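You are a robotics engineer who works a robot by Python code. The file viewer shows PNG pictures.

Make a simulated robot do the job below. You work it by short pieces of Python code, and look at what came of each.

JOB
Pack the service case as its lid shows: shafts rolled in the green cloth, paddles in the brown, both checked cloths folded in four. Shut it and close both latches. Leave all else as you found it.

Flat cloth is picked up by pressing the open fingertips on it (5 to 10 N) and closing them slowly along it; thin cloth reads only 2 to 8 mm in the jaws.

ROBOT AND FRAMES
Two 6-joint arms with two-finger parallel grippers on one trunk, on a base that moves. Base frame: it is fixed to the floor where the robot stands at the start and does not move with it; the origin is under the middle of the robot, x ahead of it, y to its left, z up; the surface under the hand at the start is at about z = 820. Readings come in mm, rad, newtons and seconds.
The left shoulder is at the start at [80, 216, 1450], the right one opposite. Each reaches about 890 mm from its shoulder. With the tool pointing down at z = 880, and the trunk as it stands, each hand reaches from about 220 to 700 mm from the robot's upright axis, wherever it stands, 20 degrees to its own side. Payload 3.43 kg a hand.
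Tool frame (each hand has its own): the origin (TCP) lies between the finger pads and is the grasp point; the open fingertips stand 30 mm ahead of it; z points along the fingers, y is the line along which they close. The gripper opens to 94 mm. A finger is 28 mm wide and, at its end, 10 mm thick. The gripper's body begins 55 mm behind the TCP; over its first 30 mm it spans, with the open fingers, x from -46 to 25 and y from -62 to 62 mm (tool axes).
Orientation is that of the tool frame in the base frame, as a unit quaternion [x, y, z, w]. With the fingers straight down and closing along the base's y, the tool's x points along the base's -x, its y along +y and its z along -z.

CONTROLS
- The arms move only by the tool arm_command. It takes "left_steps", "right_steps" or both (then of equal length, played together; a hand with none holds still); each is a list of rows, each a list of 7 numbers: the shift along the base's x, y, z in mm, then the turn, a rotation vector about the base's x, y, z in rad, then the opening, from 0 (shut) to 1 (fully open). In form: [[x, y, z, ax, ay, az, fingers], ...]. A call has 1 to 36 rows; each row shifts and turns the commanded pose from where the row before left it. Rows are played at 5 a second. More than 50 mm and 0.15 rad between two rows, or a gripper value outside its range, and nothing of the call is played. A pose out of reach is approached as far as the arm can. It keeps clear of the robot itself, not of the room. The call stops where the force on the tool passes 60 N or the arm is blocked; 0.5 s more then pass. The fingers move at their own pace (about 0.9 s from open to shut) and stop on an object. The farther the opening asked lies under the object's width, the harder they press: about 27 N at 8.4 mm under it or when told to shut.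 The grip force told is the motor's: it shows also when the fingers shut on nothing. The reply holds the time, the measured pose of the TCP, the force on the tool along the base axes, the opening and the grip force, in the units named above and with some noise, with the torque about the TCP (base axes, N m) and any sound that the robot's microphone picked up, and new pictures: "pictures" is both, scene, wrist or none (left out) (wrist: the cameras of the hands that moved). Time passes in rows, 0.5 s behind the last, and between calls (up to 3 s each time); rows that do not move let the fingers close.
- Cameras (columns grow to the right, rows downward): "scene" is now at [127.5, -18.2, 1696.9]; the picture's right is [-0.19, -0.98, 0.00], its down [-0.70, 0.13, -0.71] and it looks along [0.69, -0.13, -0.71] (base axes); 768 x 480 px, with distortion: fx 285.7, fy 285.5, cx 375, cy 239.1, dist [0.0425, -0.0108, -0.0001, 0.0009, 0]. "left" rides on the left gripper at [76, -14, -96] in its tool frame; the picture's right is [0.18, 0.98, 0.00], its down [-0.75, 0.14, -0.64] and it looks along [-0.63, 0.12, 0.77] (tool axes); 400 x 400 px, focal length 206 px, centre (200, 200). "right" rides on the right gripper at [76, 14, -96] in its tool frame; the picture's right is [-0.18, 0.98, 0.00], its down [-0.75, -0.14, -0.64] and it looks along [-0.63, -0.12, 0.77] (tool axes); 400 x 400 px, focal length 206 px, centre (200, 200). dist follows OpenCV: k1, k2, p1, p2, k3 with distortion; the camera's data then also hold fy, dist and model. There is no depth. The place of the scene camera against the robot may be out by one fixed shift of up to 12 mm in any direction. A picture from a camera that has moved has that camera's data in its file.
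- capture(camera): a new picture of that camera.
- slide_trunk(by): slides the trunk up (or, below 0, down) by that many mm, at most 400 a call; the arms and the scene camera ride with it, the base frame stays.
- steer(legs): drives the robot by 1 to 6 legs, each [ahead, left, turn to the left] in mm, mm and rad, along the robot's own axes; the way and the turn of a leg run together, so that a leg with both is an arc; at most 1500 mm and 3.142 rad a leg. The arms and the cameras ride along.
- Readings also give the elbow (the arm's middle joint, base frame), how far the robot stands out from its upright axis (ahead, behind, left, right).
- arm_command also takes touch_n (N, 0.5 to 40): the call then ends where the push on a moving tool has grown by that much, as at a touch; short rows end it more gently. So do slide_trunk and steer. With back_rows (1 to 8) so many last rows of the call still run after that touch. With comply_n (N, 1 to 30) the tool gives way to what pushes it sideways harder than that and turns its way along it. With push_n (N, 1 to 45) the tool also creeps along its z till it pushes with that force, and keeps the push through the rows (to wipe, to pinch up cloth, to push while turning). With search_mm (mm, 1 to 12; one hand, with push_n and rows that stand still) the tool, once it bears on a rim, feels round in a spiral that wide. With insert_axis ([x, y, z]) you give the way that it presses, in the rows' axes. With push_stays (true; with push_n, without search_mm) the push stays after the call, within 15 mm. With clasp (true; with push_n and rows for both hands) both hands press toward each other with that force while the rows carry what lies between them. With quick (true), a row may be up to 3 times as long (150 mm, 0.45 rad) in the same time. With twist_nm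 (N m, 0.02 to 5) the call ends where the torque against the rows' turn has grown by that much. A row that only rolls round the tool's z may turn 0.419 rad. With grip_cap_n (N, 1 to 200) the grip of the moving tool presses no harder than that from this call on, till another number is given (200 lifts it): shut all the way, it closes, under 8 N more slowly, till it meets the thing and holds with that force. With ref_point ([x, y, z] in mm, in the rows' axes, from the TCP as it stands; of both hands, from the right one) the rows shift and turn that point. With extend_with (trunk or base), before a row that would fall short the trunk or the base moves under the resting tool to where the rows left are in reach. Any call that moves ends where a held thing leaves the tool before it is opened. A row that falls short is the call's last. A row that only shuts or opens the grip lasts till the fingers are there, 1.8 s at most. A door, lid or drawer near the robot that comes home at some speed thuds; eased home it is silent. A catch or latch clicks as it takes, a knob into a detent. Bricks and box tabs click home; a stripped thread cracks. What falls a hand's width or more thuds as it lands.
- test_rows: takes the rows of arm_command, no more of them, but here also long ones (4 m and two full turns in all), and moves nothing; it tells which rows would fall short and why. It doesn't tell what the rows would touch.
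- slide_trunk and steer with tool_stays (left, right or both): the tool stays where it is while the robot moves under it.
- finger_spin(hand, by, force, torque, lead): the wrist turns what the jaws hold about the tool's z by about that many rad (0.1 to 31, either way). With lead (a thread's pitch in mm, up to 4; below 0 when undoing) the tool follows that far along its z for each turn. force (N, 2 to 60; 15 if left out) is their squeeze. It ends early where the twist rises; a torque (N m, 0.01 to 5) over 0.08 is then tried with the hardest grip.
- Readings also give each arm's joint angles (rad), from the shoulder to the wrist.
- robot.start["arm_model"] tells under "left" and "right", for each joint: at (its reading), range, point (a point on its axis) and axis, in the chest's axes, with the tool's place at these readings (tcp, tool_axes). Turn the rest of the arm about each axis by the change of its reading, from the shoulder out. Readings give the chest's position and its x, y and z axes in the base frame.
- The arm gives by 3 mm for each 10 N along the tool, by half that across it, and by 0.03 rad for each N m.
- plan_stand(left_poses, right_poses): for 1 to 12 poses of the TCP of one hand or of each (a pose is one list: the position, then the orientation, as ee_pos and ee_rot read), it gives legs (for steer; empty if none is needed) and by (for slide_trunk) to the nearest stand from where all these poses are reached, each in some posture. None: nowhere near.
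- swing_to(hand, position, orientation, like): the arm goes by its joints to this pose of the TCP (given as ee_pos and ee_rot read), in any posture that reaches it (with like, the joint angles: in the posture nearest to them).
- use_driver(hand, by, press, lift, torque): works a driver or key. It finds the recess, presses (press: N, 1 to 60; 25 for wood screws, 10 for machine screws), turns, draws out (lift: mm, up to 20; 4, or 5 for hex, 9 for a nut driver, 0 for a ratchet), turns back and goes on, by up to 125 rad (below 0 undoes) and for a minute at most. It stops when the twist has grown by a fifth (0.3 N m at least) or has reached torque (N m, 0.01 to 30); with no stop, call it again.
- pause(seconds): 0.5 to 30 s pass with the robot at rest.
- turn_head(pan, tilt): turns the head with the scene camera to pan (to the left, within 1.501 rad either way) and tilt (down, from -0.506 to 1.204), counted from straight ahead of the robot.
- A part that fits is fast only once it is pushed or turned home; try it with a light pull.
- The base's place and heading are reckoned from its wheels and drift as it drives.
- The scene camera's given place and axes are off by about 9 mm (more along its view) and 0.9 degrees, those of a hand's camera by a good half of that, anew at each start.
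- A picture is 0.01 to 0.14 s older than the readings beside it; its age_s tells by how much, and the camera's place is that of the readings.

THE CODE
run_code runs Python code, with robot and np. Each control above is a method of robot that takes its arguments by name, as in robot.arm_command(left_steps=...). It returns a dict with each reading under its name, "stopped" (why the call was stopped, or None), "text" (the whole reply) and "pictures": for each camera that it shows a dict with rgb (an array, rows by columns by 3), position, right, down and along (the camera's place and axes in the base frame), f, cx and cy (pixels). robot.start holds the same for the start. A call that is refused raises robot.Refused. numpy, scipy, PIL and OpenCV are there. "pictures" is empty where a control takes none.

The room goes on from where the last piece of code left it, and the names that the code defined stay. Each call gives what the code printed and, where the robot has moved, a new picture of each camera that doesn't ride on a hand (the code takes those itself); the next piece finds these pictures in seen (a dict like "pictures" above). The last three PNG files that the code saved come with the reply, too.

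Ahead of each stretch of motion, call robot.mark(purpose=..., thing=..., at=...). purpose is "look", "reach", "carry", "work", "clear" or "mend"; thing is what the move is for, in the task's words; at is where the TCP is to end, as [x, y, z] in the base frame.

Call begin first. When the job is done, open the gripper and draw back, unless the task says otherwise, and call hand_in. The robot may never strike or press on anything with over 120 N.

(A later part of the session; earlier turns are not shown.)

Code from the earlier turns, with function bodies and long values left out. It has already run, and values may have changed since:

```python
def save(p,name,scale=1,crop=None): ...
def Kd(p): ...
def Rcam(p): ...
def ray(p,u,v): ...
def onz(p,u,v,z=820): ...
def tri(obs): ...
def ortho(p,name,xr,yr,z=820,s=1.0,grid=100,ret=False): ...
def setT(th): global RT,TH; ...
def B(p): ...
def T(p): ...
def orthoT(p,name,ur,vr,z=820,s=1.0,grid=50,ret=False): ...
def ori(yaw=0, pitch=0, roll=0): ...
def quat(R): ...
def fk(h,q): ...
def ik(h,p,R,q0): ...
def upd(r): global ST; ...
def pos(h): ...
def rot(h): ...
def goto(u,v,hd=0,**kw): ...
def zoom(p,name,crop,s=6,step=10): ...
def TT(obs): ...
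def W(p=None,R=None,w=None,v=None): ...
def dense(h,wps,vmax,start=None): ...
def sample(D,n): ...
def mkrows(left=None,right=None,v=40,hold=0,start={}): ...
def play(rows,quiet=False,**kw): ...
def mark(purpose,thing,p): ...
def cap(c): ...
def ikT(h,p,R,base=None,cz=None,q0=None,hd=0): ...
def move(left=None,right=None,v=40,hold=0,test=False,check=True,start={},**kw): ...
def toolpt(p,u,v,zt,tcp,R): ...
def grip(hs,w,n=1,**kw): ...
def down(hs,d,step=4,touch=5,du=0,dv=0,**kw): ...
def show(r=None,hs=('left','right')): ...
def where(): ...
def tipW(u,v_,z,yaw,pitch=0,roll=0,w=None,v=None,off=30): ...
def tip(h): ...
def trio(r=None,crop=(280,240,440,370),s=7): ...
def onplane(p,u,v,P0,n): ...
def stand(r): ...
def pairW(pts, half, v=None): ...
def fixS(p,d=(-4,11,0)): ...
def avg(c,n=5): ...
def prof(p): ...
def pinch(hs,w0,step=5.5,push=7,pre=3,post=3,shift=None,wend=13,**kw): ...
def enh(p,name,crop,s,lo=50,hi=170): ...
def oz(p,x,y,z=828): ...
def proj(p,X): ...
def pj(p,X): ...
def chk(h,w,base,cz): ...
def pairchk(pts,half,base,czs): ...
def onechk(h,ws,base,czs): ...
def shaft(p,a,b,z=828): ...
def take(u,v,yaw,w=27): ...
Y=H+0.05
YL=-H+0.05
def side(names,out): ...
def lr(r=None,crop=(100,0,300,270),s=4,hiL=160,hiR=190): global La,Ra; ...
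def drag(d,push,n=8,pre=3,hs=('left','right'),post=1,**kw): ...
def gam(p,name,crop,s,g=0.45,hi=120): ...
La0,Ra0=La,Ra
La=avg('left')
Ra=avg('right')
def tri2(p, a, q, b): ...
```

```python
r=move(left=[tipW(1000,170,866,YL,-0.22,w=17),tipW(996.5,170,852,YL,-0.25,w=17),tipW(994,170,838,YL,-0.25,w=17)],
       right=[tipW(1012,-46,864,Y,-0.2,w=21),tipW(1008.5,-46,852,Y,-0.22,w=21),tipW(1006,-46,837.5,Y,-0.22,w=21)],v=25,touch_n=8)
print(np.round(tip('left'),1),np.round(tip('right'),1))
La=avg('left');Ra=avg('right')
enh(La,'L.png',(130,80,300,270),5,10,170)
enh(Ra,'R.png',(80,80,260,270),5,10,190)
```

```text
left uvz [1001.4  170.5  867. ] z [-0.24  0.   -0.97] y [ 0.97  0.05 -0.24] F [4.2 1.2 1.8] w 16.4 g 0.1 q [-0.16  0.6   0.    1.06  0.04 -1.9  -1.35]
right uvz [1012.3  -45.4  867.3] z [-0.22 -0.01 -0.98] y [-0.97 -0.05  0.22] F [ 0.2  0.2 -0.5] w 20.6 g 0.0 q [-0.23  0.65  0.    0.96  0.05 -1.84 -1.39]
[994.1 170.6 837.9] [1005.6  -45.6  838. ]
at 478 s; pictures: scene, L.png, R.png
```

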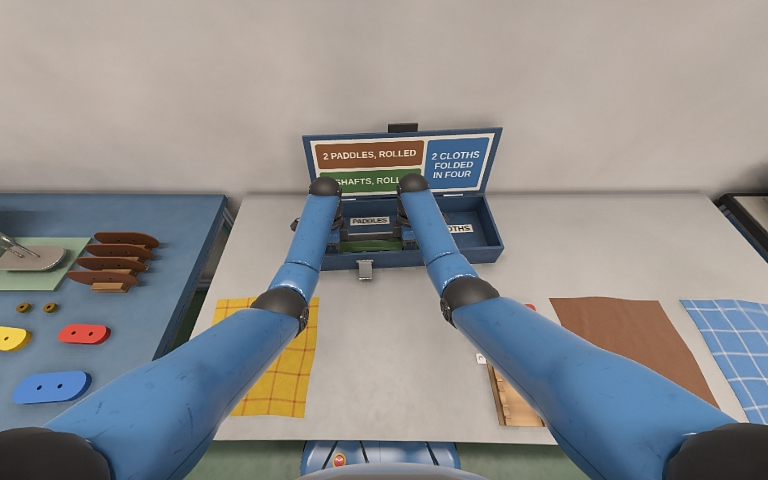

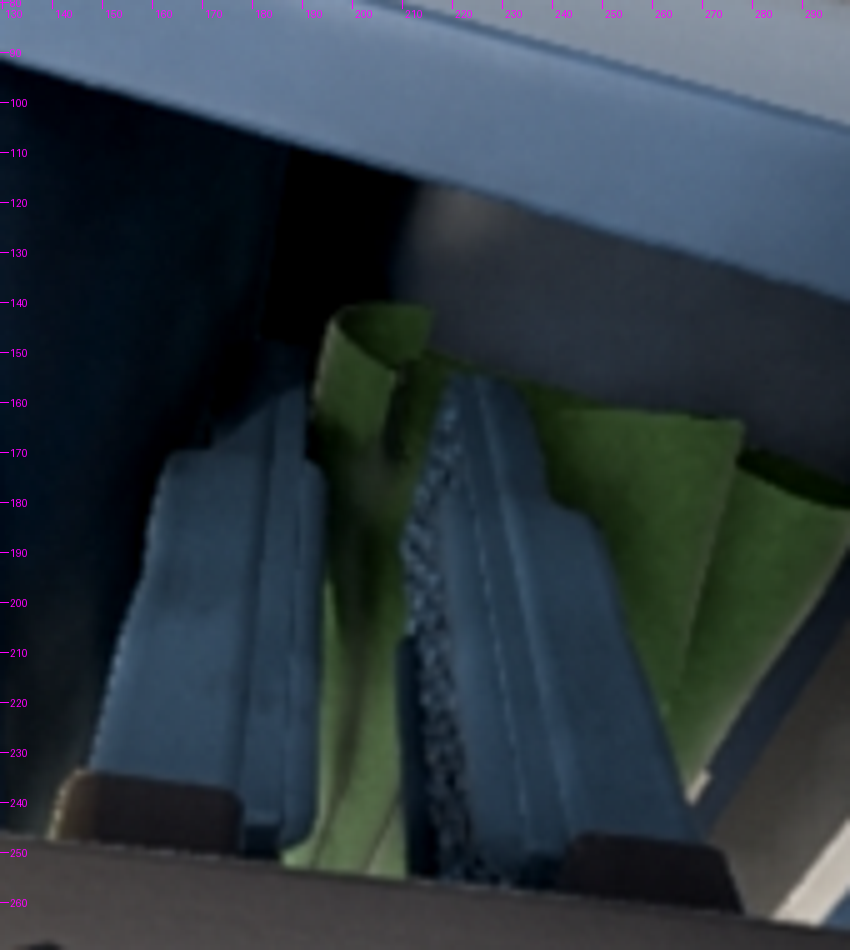

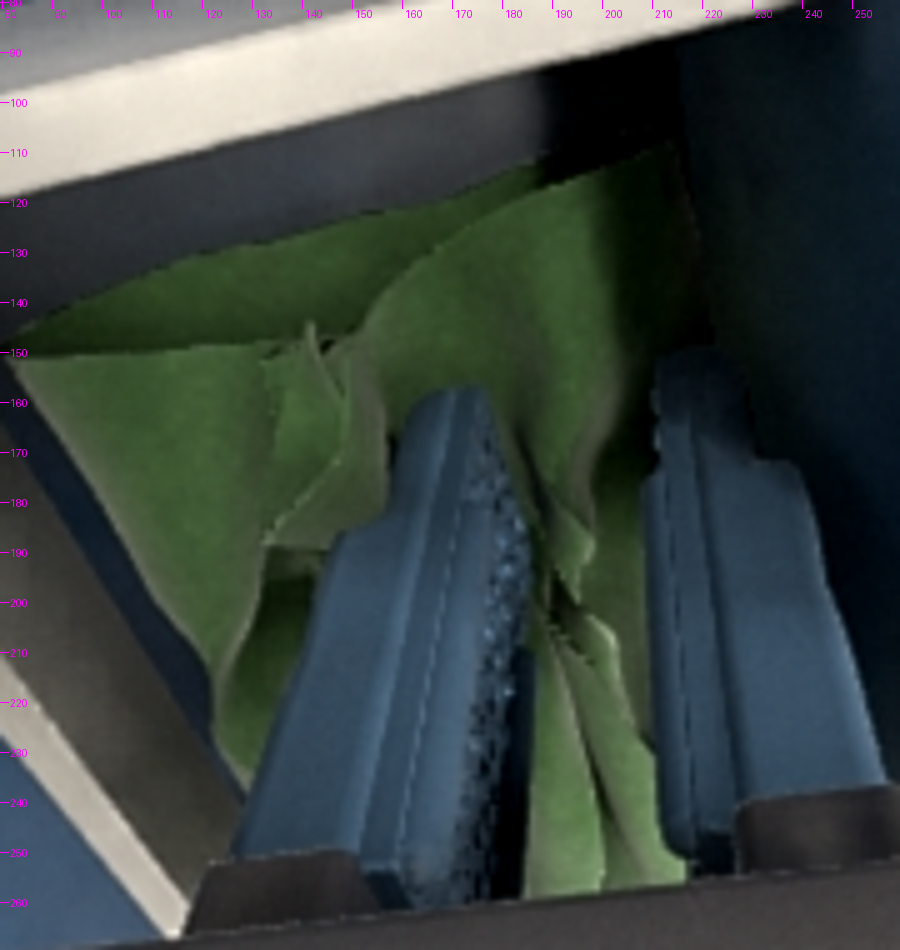

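```python
mark('work','green cloth',(1010,170,915))
r=grip(('left','right'),0,1)
r=move(left=[tipW(1001,166,860,YL,-0.15),tipW(1004,160,885,YL,-0.08)],
       right=[tipW(1009,-45,856,Y,-0.15),tipW(1010,-44,870,Y,-0.08)],v=20)
La=avg('left');Ra=avg('right');Sa=avg('scene')
gam(La,'L.png',(120,60,310,270),5,0.7,170)
gam(Ra,'R.png',(80,60,270,270),5,0.7,190)
enh(Sa,'S.png',(320,215,420,270),10,10,140)
```

```text
left uvz [1000.7  170.4  867.2] z [-0.24  0.   -0.97] y [ 0.97  0.05 -0.24] F [4.3 3.  2.1] w 2.1 g 26.9 q [-0.16  0.6   0.    1.06  0.04 -1.9  -1.35]
right uvz [1012.3  -45.4  867.1] z [-0.22 -0.   -0.98] y [-0.97 -0.05  0.22] F [ 0.5  0.7 -1.1] w 2.1 g 27.1 q [-0.23  0.66  0.    0.96  0.05 -1.83 -1.39]
left uvz [1006.4  159.6  914.6] z [-0.08 -0.   -1.  ] y [ 1.    0.05 -0.08] F [ 3.2  0.2 -2.2] w 2.1 g 27.7 q [-0.18  0.52  0.    1.35  0.02 -1.95 -1.33]
right uvz [1012.2  -44.1  900.7] z [-0.08 -0.   -1.  ] y [-1.   -0.05  0.08] F [ 0.5 -0.1 -1. ] w 2.1 g 27.0 q [-0.24  0.56  0.    1.24  0.02 -1.88 -1.38]
at 480 s; pictures: scene, L.png, R.png, S.png
```

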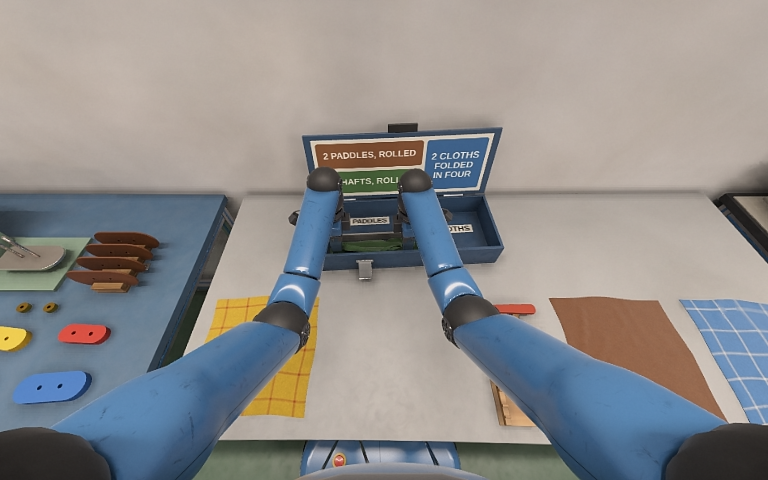

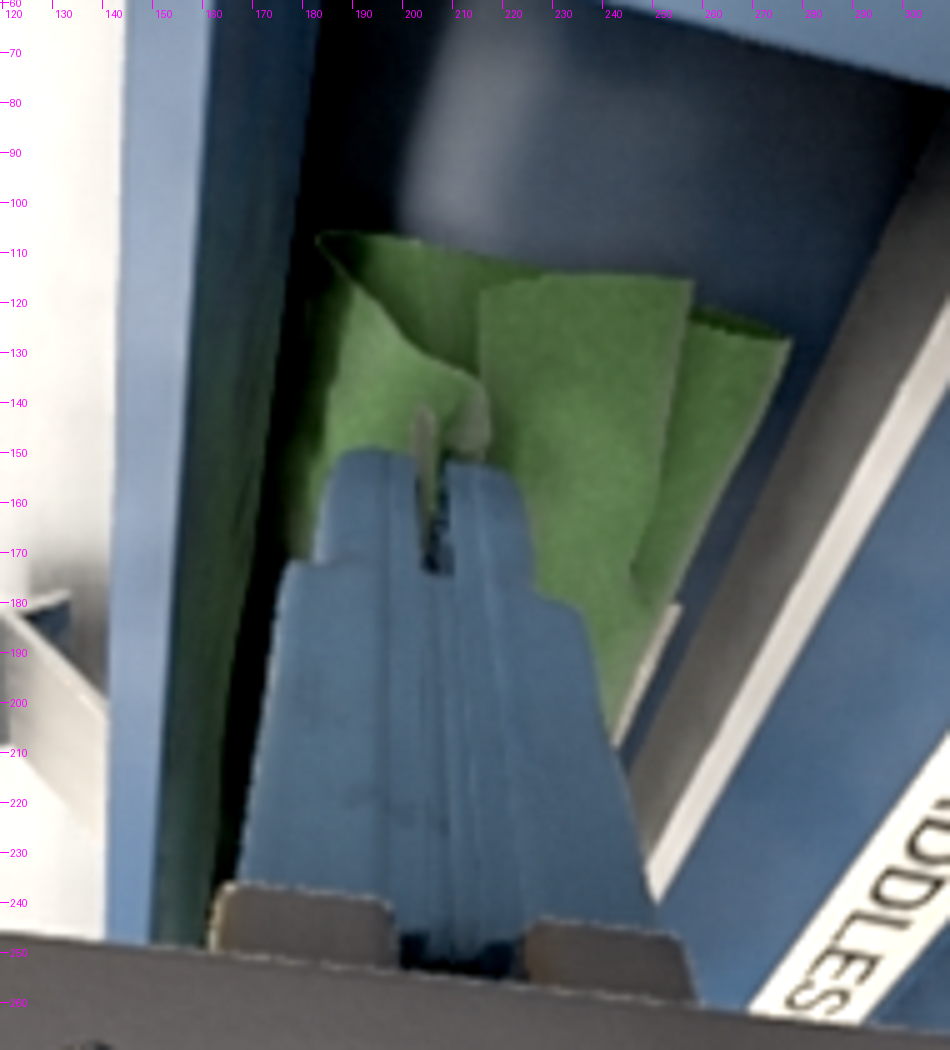

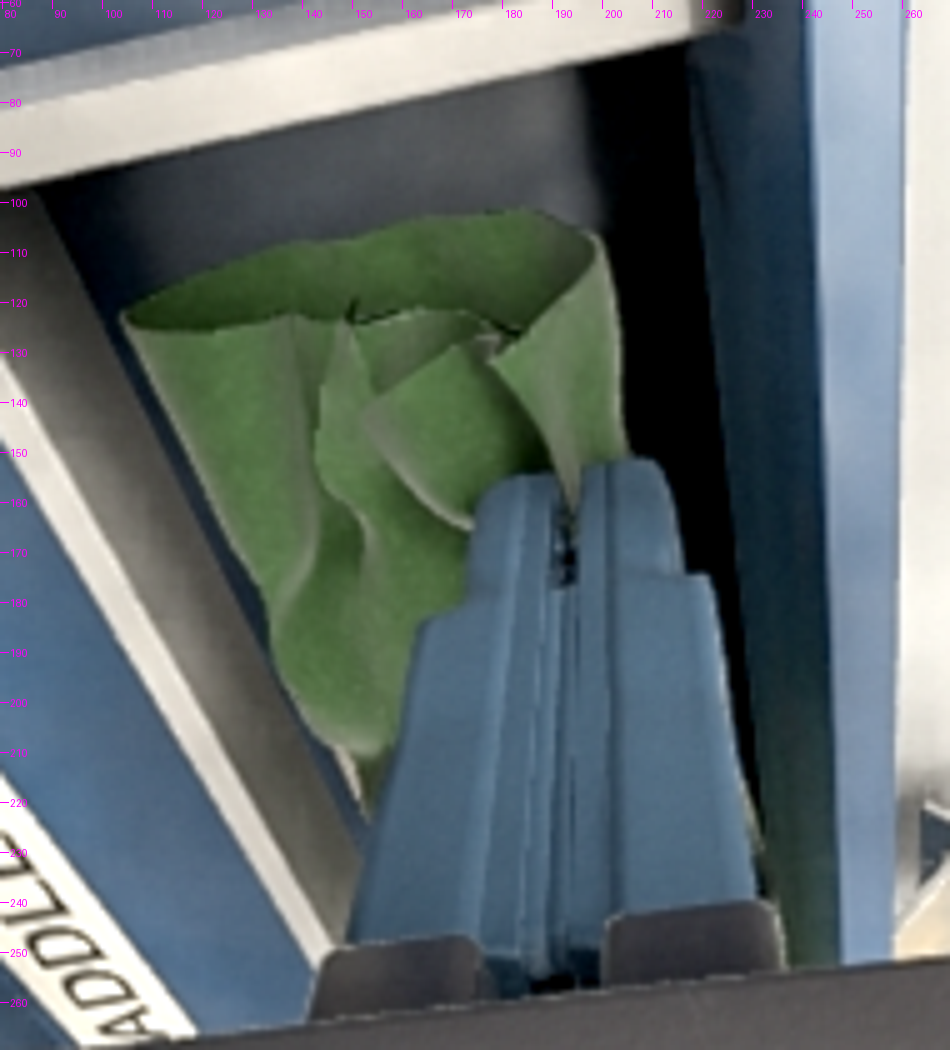

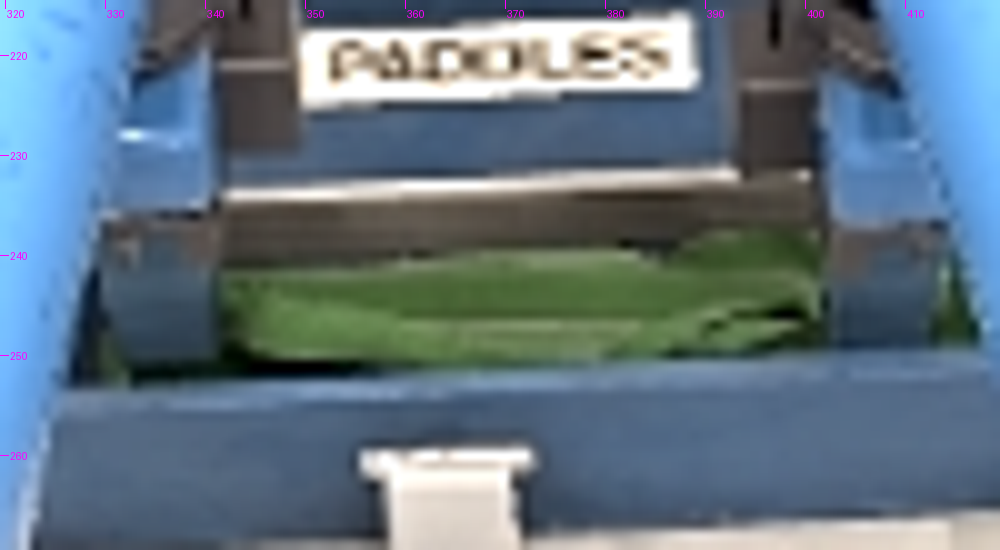

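```python
r=move(left=[tipW(1022,163,915,YL,0.0),tipW(1058,165,925,YL,0.12)],
       right=[tipW(1022,-44,882,Y,0.0),tipW(1046,-43,886,Y,0.1)],v=25)
def look3(gl=(100,30,310,270),gr=(80,30,290,270),sc=(320,205,420,270)):
    global La,Ra,Sa
    La=avg('left');Ra=avg('right');Sa=avg('scene')
    gam(La,'L.png',gl,4,0.7,170)
    gam(Ra,'R.png',gr,4,0.7,190)
    side(['L.png','R.png'],'LR.png')
    enh(Sa,'S.png',sc,10,10,140)
    import os
    os.remove('L.png');os.remove('R.png')
look3()
```

```text
left uvz [1054.   165.7  955.1] z [ 0.12  0.   -0.99] y [0.99 0.05 0.12] F [ 1.3 -2.3 -0.6] w 2.1 g 26.8 q [-0.17  0.57  0.    1.4  -0.02 -1.85 -1.35]
right uvz [1043.2  -42.9  915.7] z [ 0.1  0.  -1. ] y [-0.99 -0.04 -0.1 ] F [-0.1 -0.5 -0.4] w 1.8 g 26.9 q [-0.25  0.55  0.    1.31 -0.02 -1.76 -1.38]
Traceback (most recent call last):
  File "code141", line 12, in <module>
    look3()
    ~~~~~^^
  File "code141", line 11, in look3
    os.remove('L.png');os.remove('R.png')
    ~~~~~~~~~^^^^^^^^^
FileNotFoundError: [Errno 2] No such file or directory: 'L.png'
at 482 s; pictures: scene, LR.png, S.png
```

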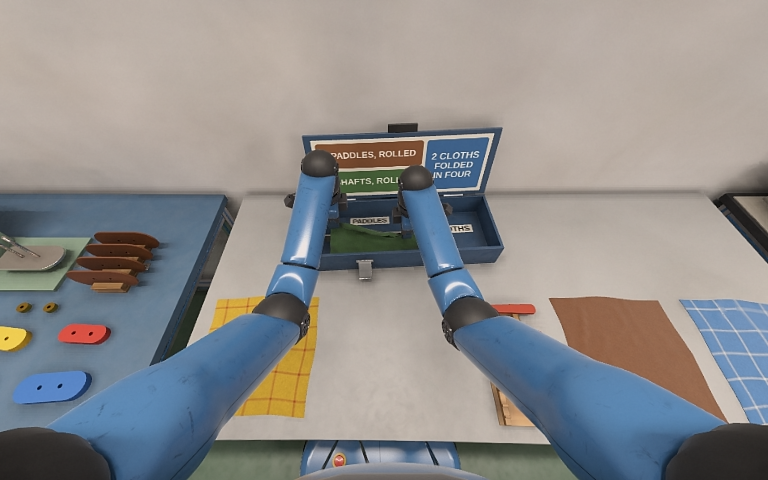

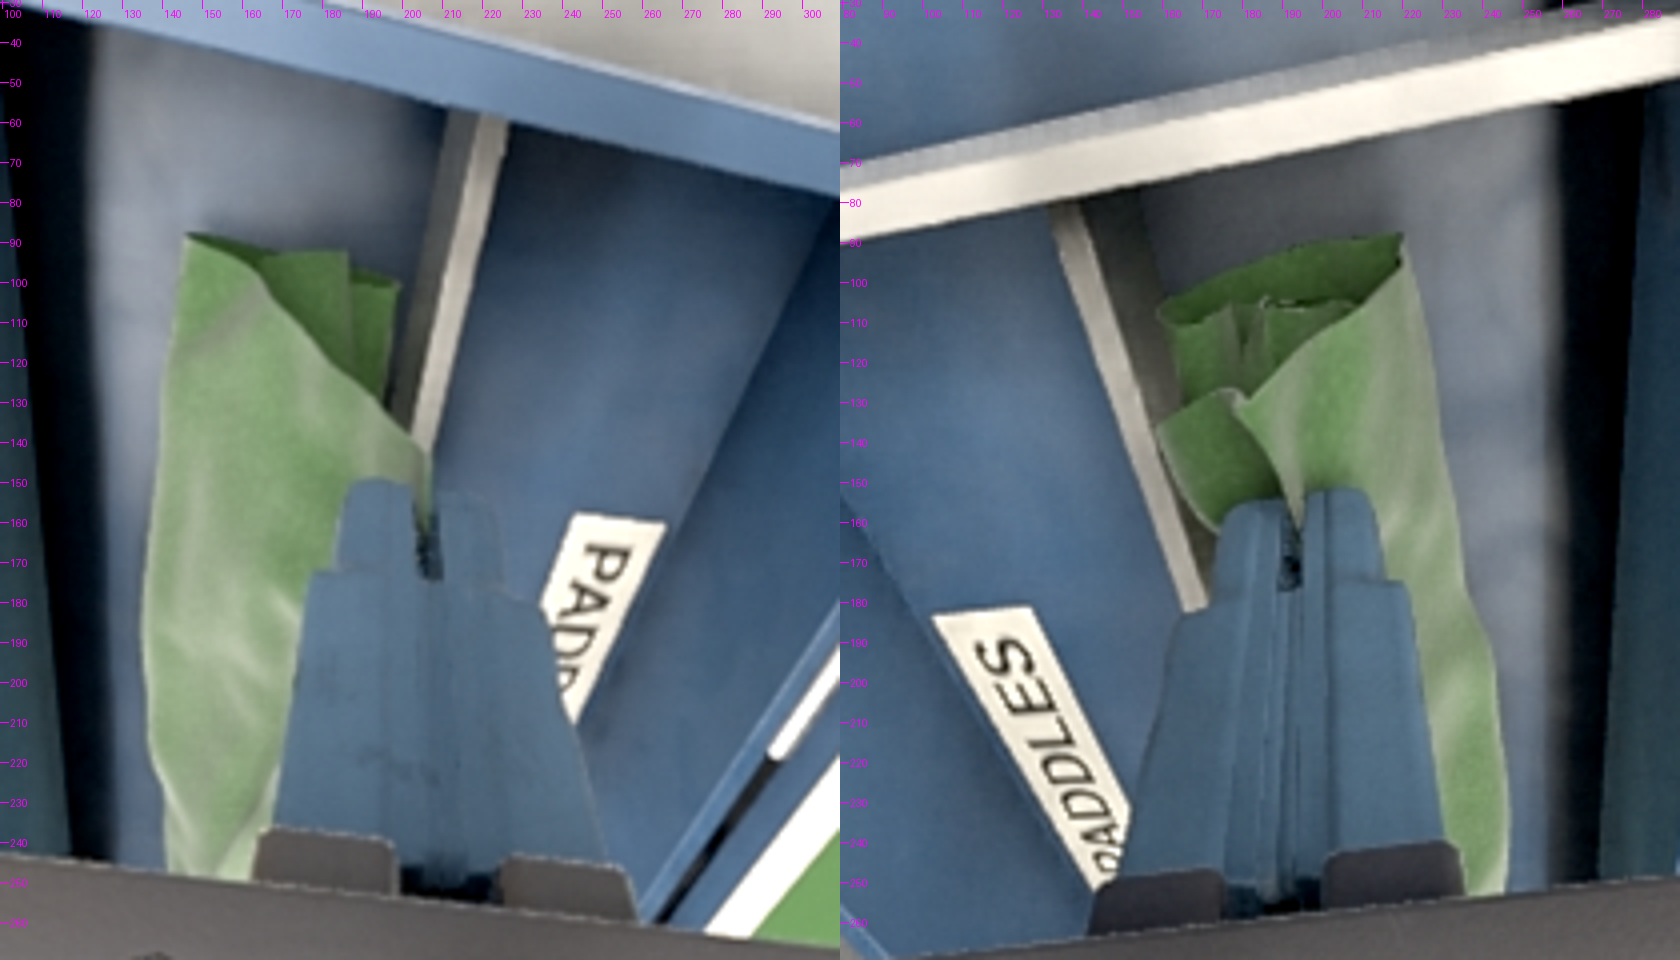

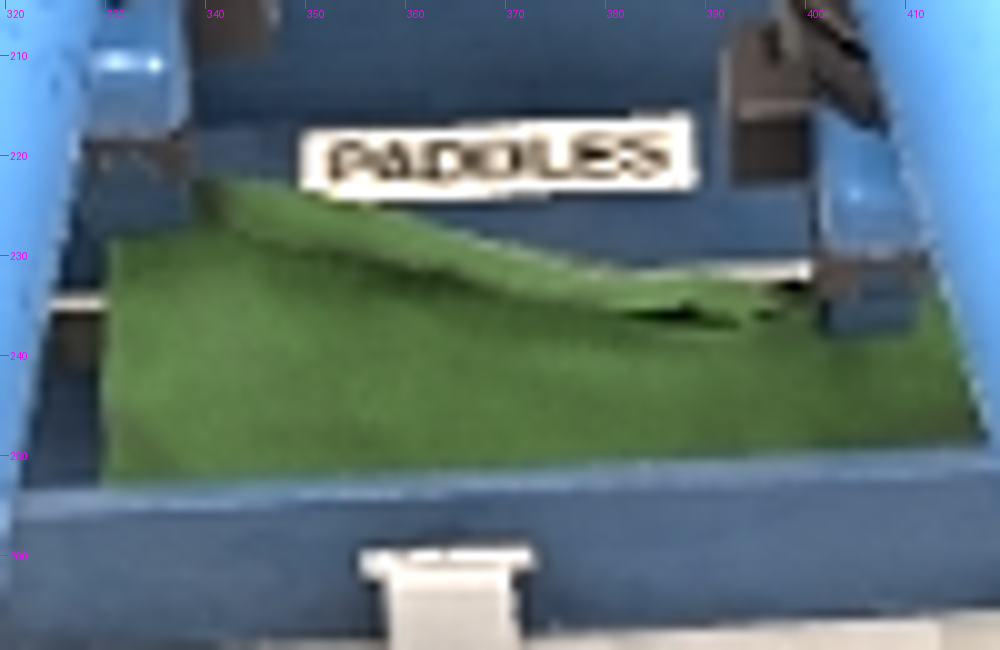

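```python
def look3(gl=(100,30,310,270),gr=(80,30,290,270),sc=(320,205,420,270),s=4):
    global La,Ra,Sa
    La=avg('left');Ra=avg('right');Sa=avg('scene')
    gam(La,'L.png',gl,s,0.7,170)
    gam(Ra,'R.png',gr,s,0.7,190)
    side(['L.png','R.png'],'LR.png')
    enh(Sa,'S.png',sc,10,10,140)
for (x,y) in [(146,88),(140,130),(135,185),(137,220),(140,245),(186,92),(199,101)]: print('L',(x,y),np.round(oz(La,x,y,834),1))
for (x,y) in [(219,88),(229,130),(236,178),(243,200),(246,240),(158,107)]: print('R',(x,y),np.round(oz(Ra,x,y,834),1))
```

```text
L (146, 88) [1011.4  188.7  834. ]
L (140, 130) [1008.2  147.7  834. ]
L (135, 185) [1005.9   75.   834. ]
L (137, 220) [1011.1   11.5  834. ]
L (140, 245) [1018.4  -47.5  834. ]
L (186, 92) [1048.1  193.1  834. ]
L (199, 101) [1062.2  187.9  834. ]
R (219, 88) [1031.6  -82.2  834. ]
R (229, 130) [1025.5  -48.5  834. ]
R (236, 178) [1020.8    2.5  834. ]
R (243, 200) [1013.9   32.7  834. ]
R (246, 240) [1010.3  103.2  834. ]
R (158, 107) [1083.2  -74.   834. ]
at 482 s; pictures: none, as the robot has not moved
```

```python
r=move(left=[tipW(1098,166,917,YL,0.3)],
       right=[tipW(1073,-43,884,Y,0.25)],v=20)
look3(gl=(70,30,280,270),gr=(100,30,310,270))
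```

```text
left uvz [1089.5  165.5  945.4] z [ 0.29  0.   -0.96] y [0.96 0.05 0.29] F [0.1 0.1 0.9] w 2.1 g 27.7 q [-0.17  0.56  0.    1.37 -0.05 -1.63 -1.35]
right uvz [1065.5  -43.   912.8] z [ 0.25  0.   -0.97] y [-0.97 -0.05 -0.25] F [-0.1 -1.  -0.5] w 1.8 g 27.4 q [-0.25  0.52  0.    1.33 -0.06 -1.61 -1.39]
at 484 s; pictures: scene, LR.png, S.png
```

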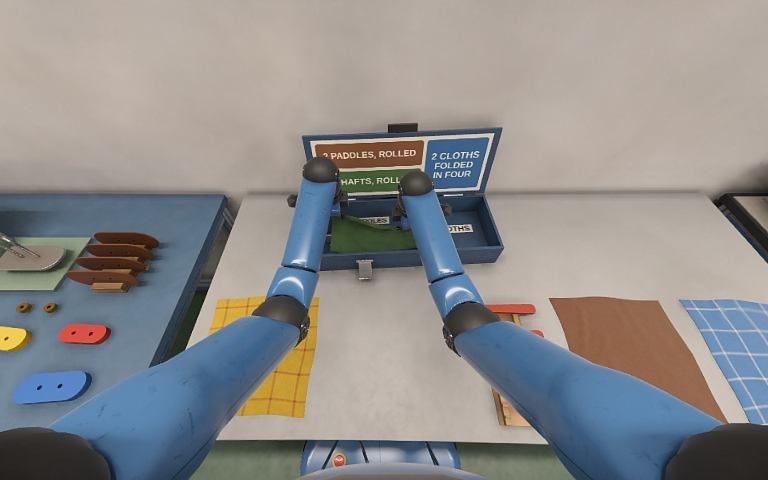

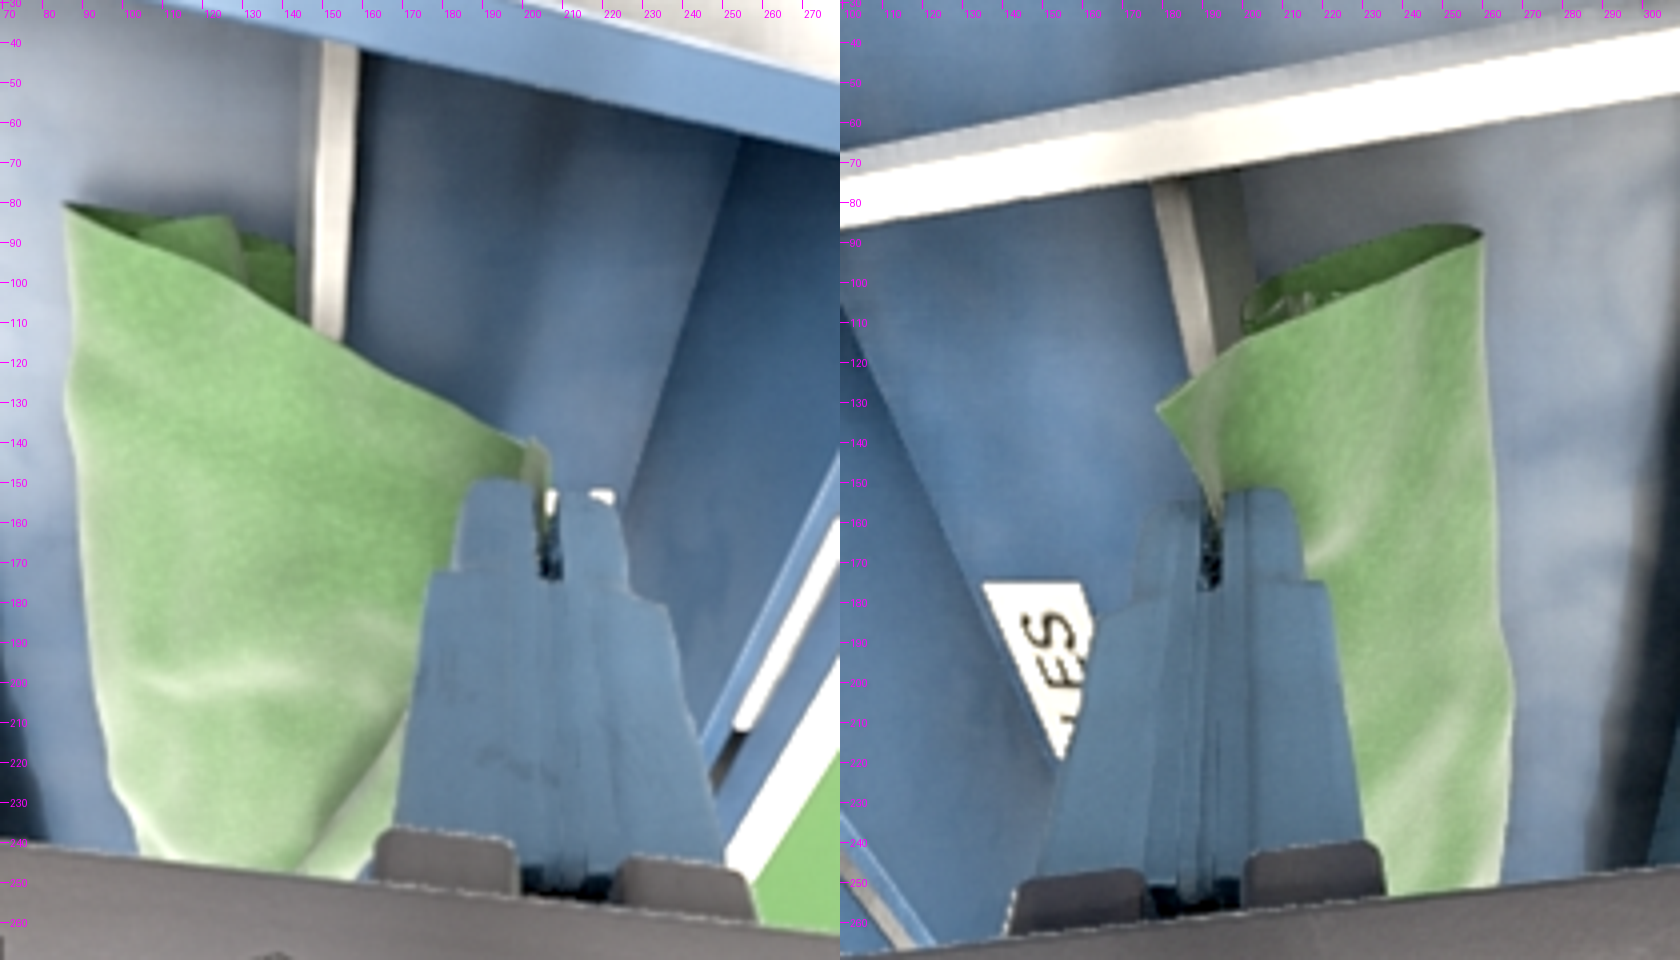

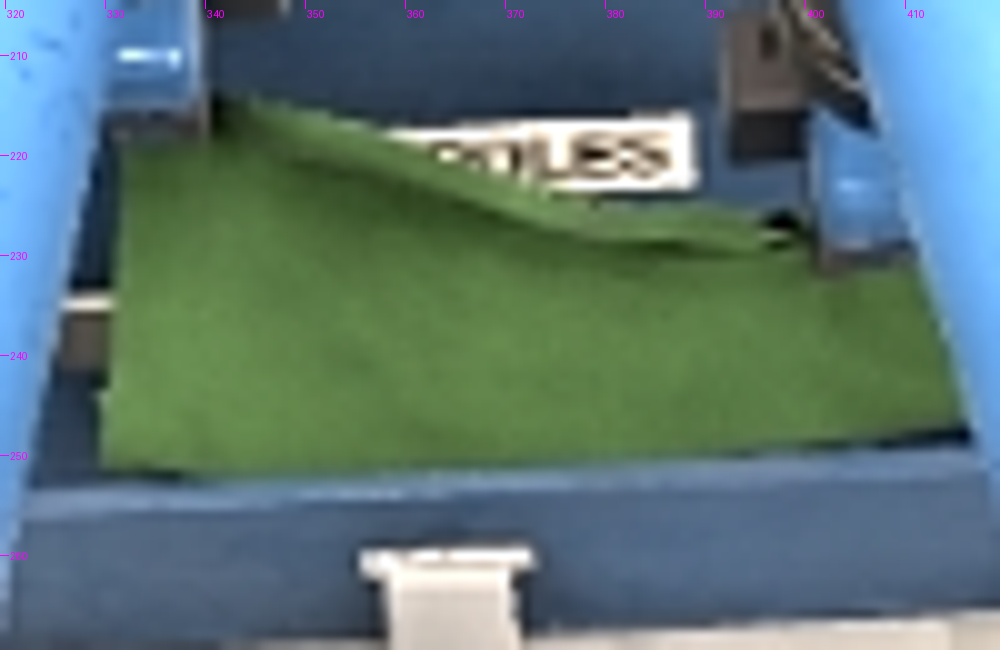

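```python
for (x,y) in [(85,80),(88,105),(85,130),(90,170),(93,205),(97,226),(104,240),(126,84),(143,92)]: print('L',(x,y),np.round(oz(La,x,y,835),1))
for (x,y) in [(260,88),(262,130),(264,178),(268,205),(265,245),(200,107)]: print('R',(x,y),np.round(oz(Ra,x,y,835),1))
```

```text
L (85, 80) [1021.   190.1  835. ]
L (88, 105) [1021.4  171.4  835. ]
L (85, 130) [1017.   149.1  835. ]
L (90, 170) [1017.3  106.5  835. ]
L (93, 205) [1016.1   57.6  835. ]
L (97, 226) [1017.8   20.8  835. ]
L (104, 240) [1024.5   -8.9  835. ]
L (126, 84) [1051.   192.5  835. ]
L (143, 92) [1064.8  188.7  835. ]
R (260, 88) [1036.2  -81.2  835. ]
R (262, 130) [1033.   -50.2  835. ]
R (264, 178) [1028.4   -3.3  835. ]
R (268, 205) [1022.1   30.7  835. ]
R (265, 245) [1020.5   98.3  835. ]
R (200, 107) [1082.4  -70.8  835. ]
at 484 s; pictures: none, as the robot has not moved
```

```python
r=move(left=[tipW(1113,166,897,YL,0.38),tipW(1122,166,876,YL,0.42)],
       right=[tipW(1084,-43,877,Y,0.3),tipW(1092,-43,870,Y,0.33)],v=25)
r=grip(('left','right'),16,1)
mark('reach','green cloth',(1050,140,915))
r=move(left=[tipW(1112,163,905,YL,0.36,w=16),tipW(1075,148,905,YL,0.18,w=8),tipW(1052,138,888,YL,0.05,w=2)],
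       right=[tipW(1088,-42,898,Y,0.28,w=16),tipW(1072,-20,900,Y,0.15,w=8),tipW(1059,-4,888,Y,0.05,w=2)],v=45)
look3()
```

```text
left uvz [1110.1  166.3  903.1] z [ 0.41 -0.   -0.91] y [0.91 0.04 0.41] F [ 1.  -3.3  2.2] w 2.1 g 26.9 q [-0.17  0.52  0.    1.27 -0.07 -1.37 -1.35]
right uvz [1081.9  -42.7  898. ] z [ 0.32  0.   -0.95] y [-0.95 -0.05 -0.32] F [-0.4  0.4 -0.1] w 1.8 g 26.3 q [-0.25  0.52  0.    1.28 -0.08 -1.48 -1.38]
left uvz [1110.   166.3  903.2] z [ 0.41 -0.   -0.91] y [0.91 0.04 0.41] F [ 1.  -3.3  1.8] w 16.1 g 0.1 q [-0.17  0.52  0.    1.27 -0.07 -1.37 -1.35]
right uvz [1081.9  -42.8  898.3] z [ 0.32  0.   -0.95] y [-0.95 -0.05 -0.32] F [ 1.3  0.  -0.8] w 15.7 g 0.0 q [-0.25  0.52  0.    1.28 -0.08 -1.48 -1.38]
left uvz [1050.2  137.7  918.2] z [ 0.05  0.   -1.  ] y [1.   0.05 0.05] F [ 2.6 -1.3  1.3] w 10.5 g 0.1 q [-0.22  0.59  0.    1.25 -0.02 -1.79 -1.3 ]
right uvz [1057.8   -4.1  917.6] z [ 0.05 -0.01 -1.  ] y [-1.   -0.05 -0.05] F [ 0.1 -0.   0.6] w 1.8 g 0.0 q [-0.31  0.66  0.    1.12 -0.02 -1.74 -1.32]
at 488 s; pictures: scene, LR.png, S.png
```

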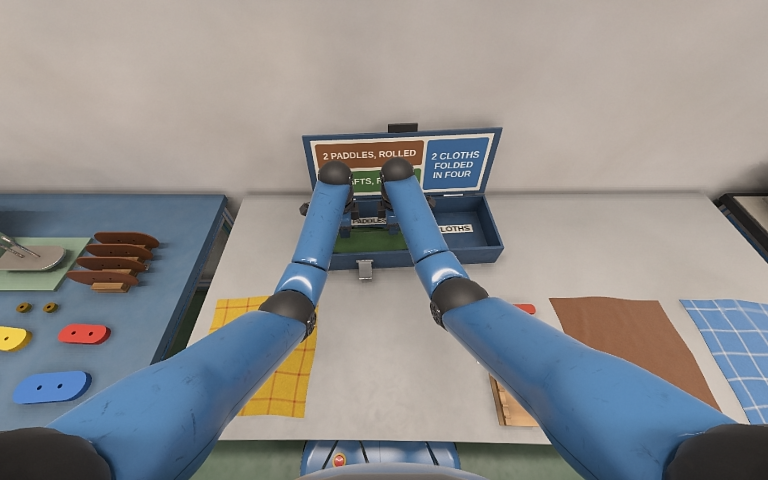

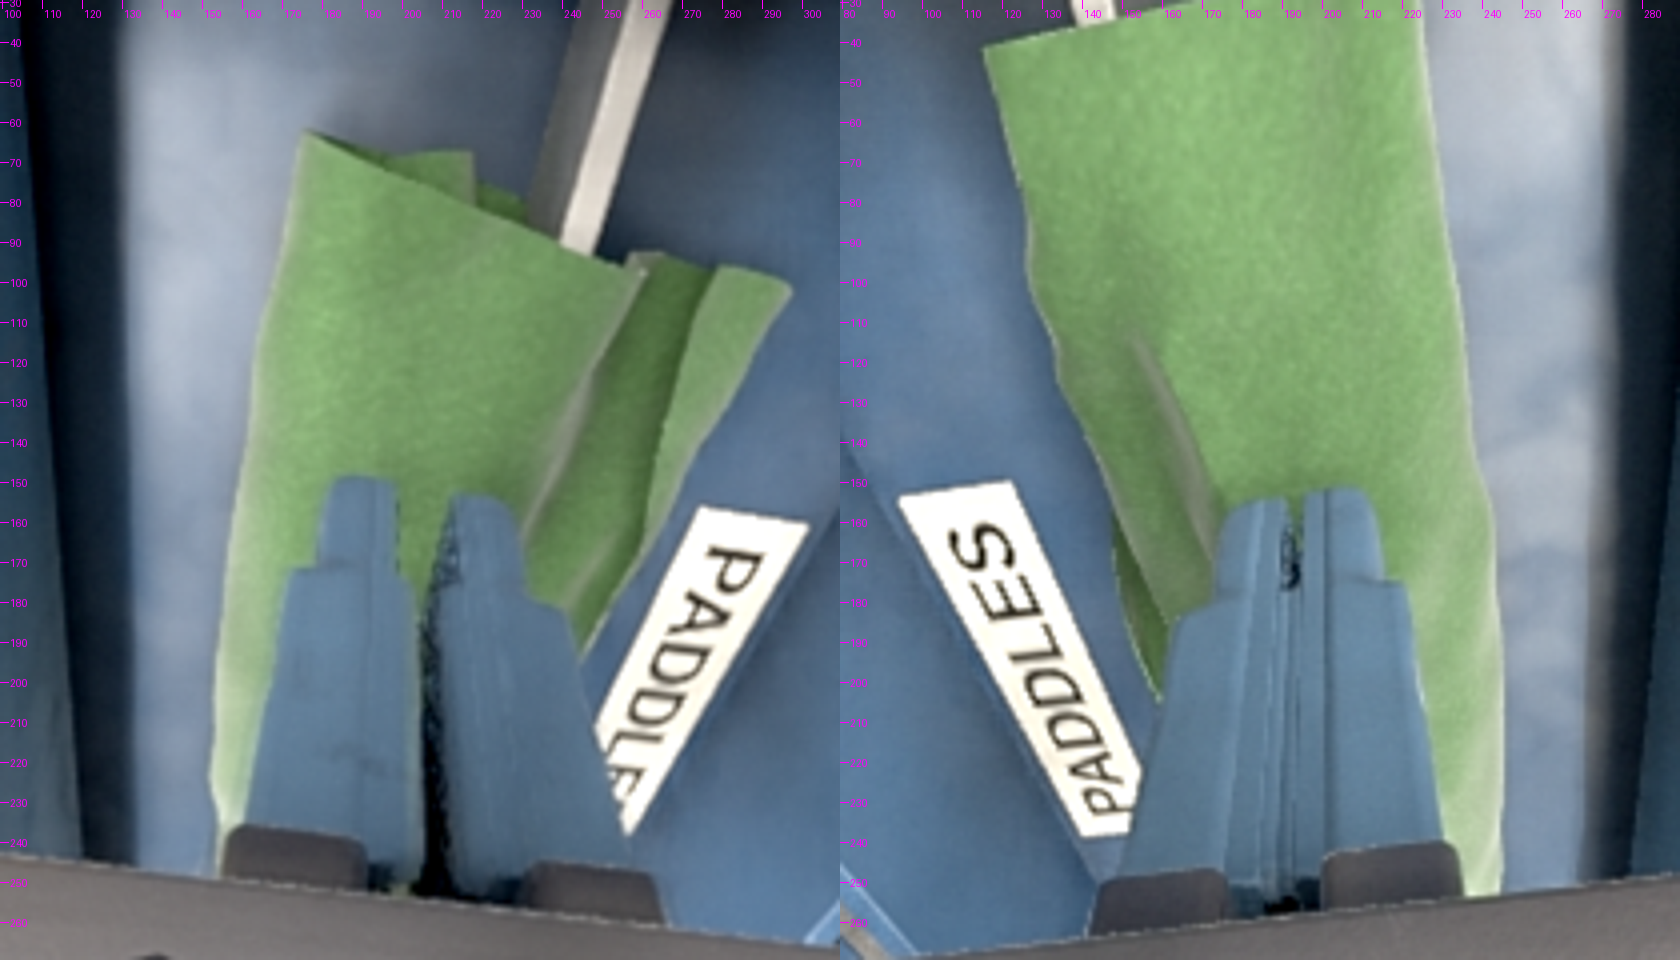

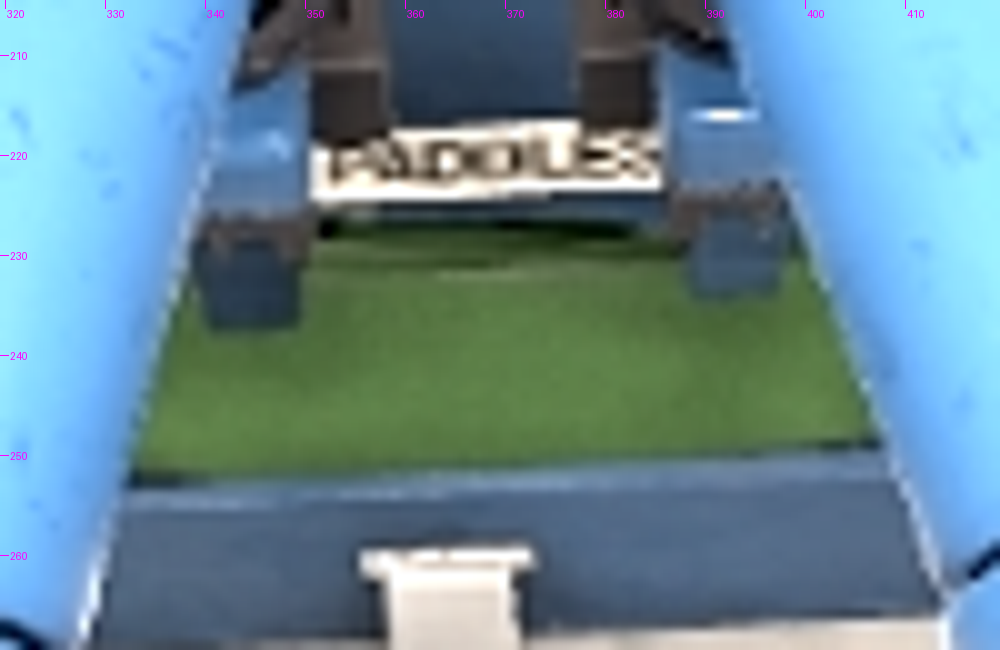

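```python
mark('work','green cloth',(996,138,876))
r=move(left=[tipW(1050,138,868,YL,0.0,w=0),tipW(1048,138,850,YL,-0.03,w=0)],
       right=[tipW(1058,-4,868,Y,0.0,w=0),tipW(1056,-4,850,Y,-0.03,w=0)],v=20,touch_n=6)
print(np.round(tip('left'),1),np.round(tip('right'),1))
look3()
```

```text
left uvz [1049.   138.7  880.4] z [-0.03 -0.   -1.  ] y [ 1.    0.05 -0.03] F [-1.6  1.6  0.4] w 0.0 g 21.6 q [-0.21  0.63  0.    1.06  0.01 -1.72 -1.3 ]
right uvz [1057.    -4.   880.7] z [-0.02  0.01 -1.  ] y [-1.   -0.05  0.02] F [ 1.  -0.5 -1.4] w 0.0 g 20.8 q [-0.3   0.71  0.    0.92  0.01 -1.65 -1.33]
[1048.2  138.6  850.4] [1056.3   -3.6  850.7]
at 491 s; pictures: scene, LR.png, S.png
```

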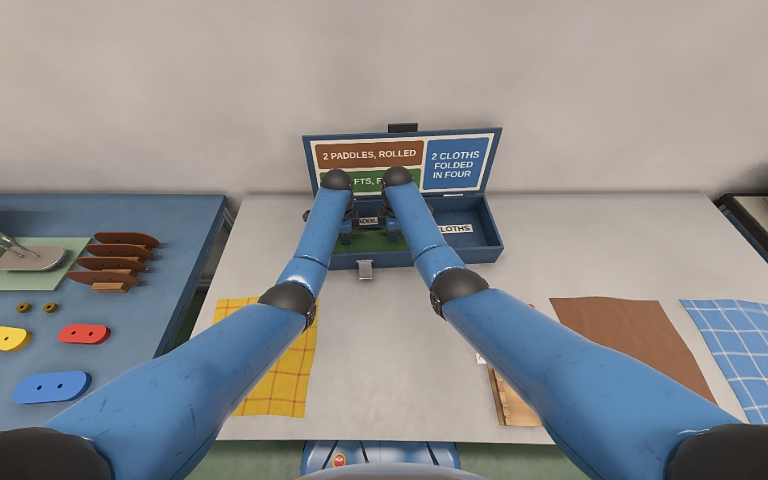

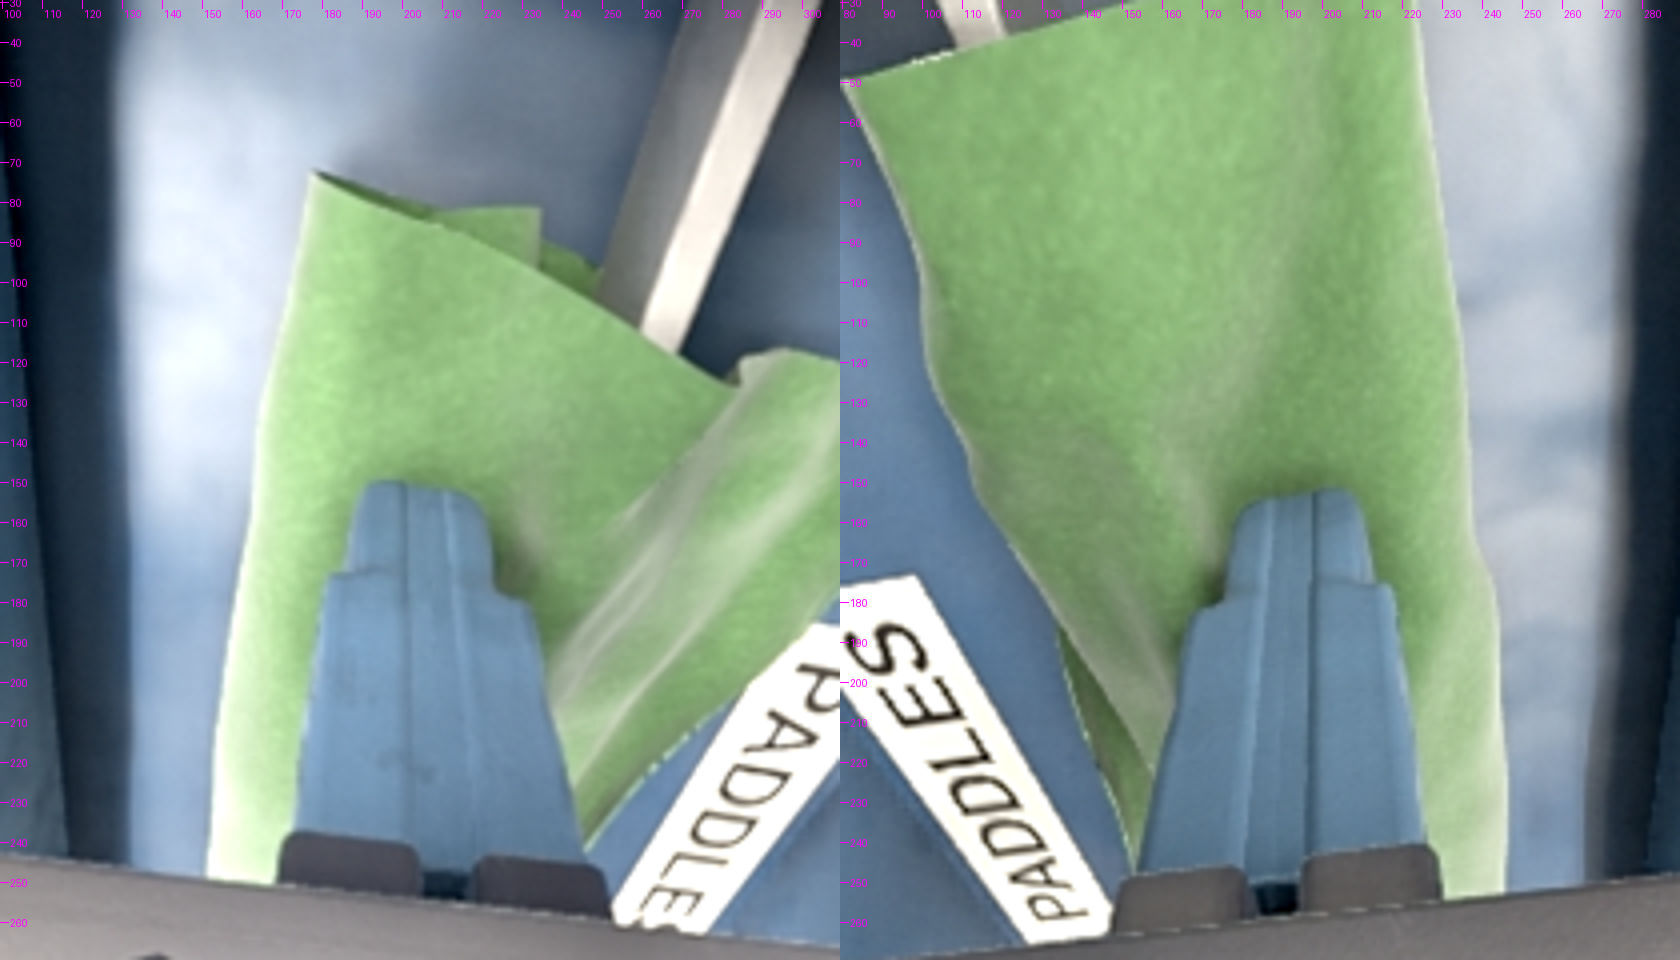

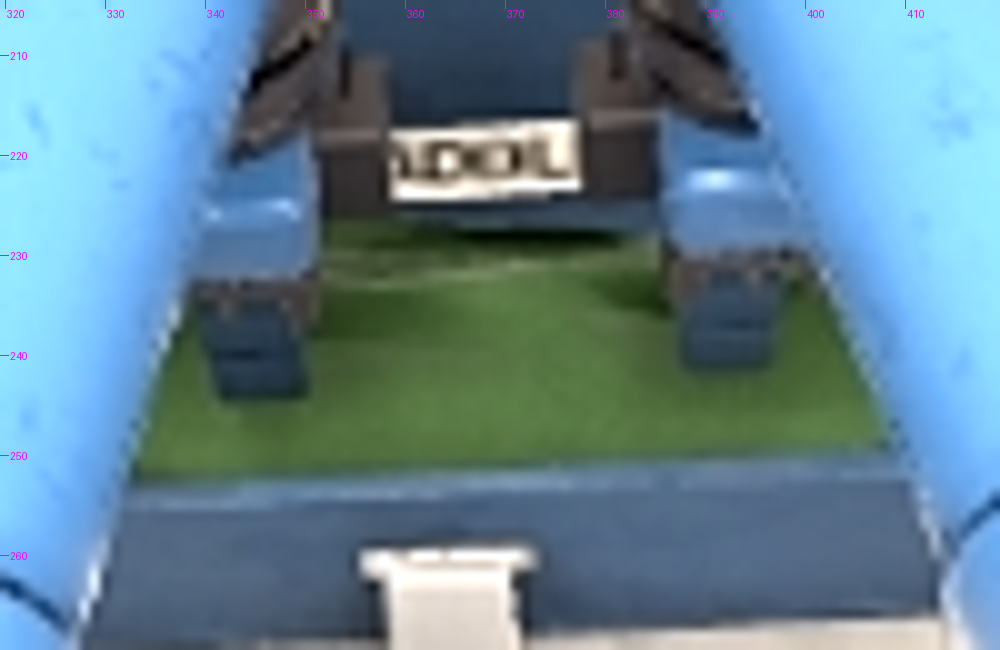

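```python
r=drag(-28,4,n=6,pre=5,post=1)
print(np.round(tip('left'),1),np.round(tip('right'),1))
look3(gl=(120,30,330,270),gr=(60,30,270,270))
```

```text
left uvz [1020.6  136.5  874.1] z [-0.02 -0.   -1.  ] y [ 1.    0.05 -0.02] F [-0.8  0.4  2.3] w 0.0 g 20.7 q [-0.22  0.54  0.    1.2   0.01 -1.76 -1.29]
right uvz [1029.    -5.1  875. ] z [-0.03  0.   -1.  ] y [-1.   -0.05  0.03] F [ 0.1 -1.2  2.9] w 0.0 g 21.3 q [-0.31  0.61  0.    1.08  0.01 -1.71 -1.31]
[1019.9  136.4  844.1] [1028.2   -4.9  845. ]
at 493 s; pictures: scene, LR.png, S.png
```

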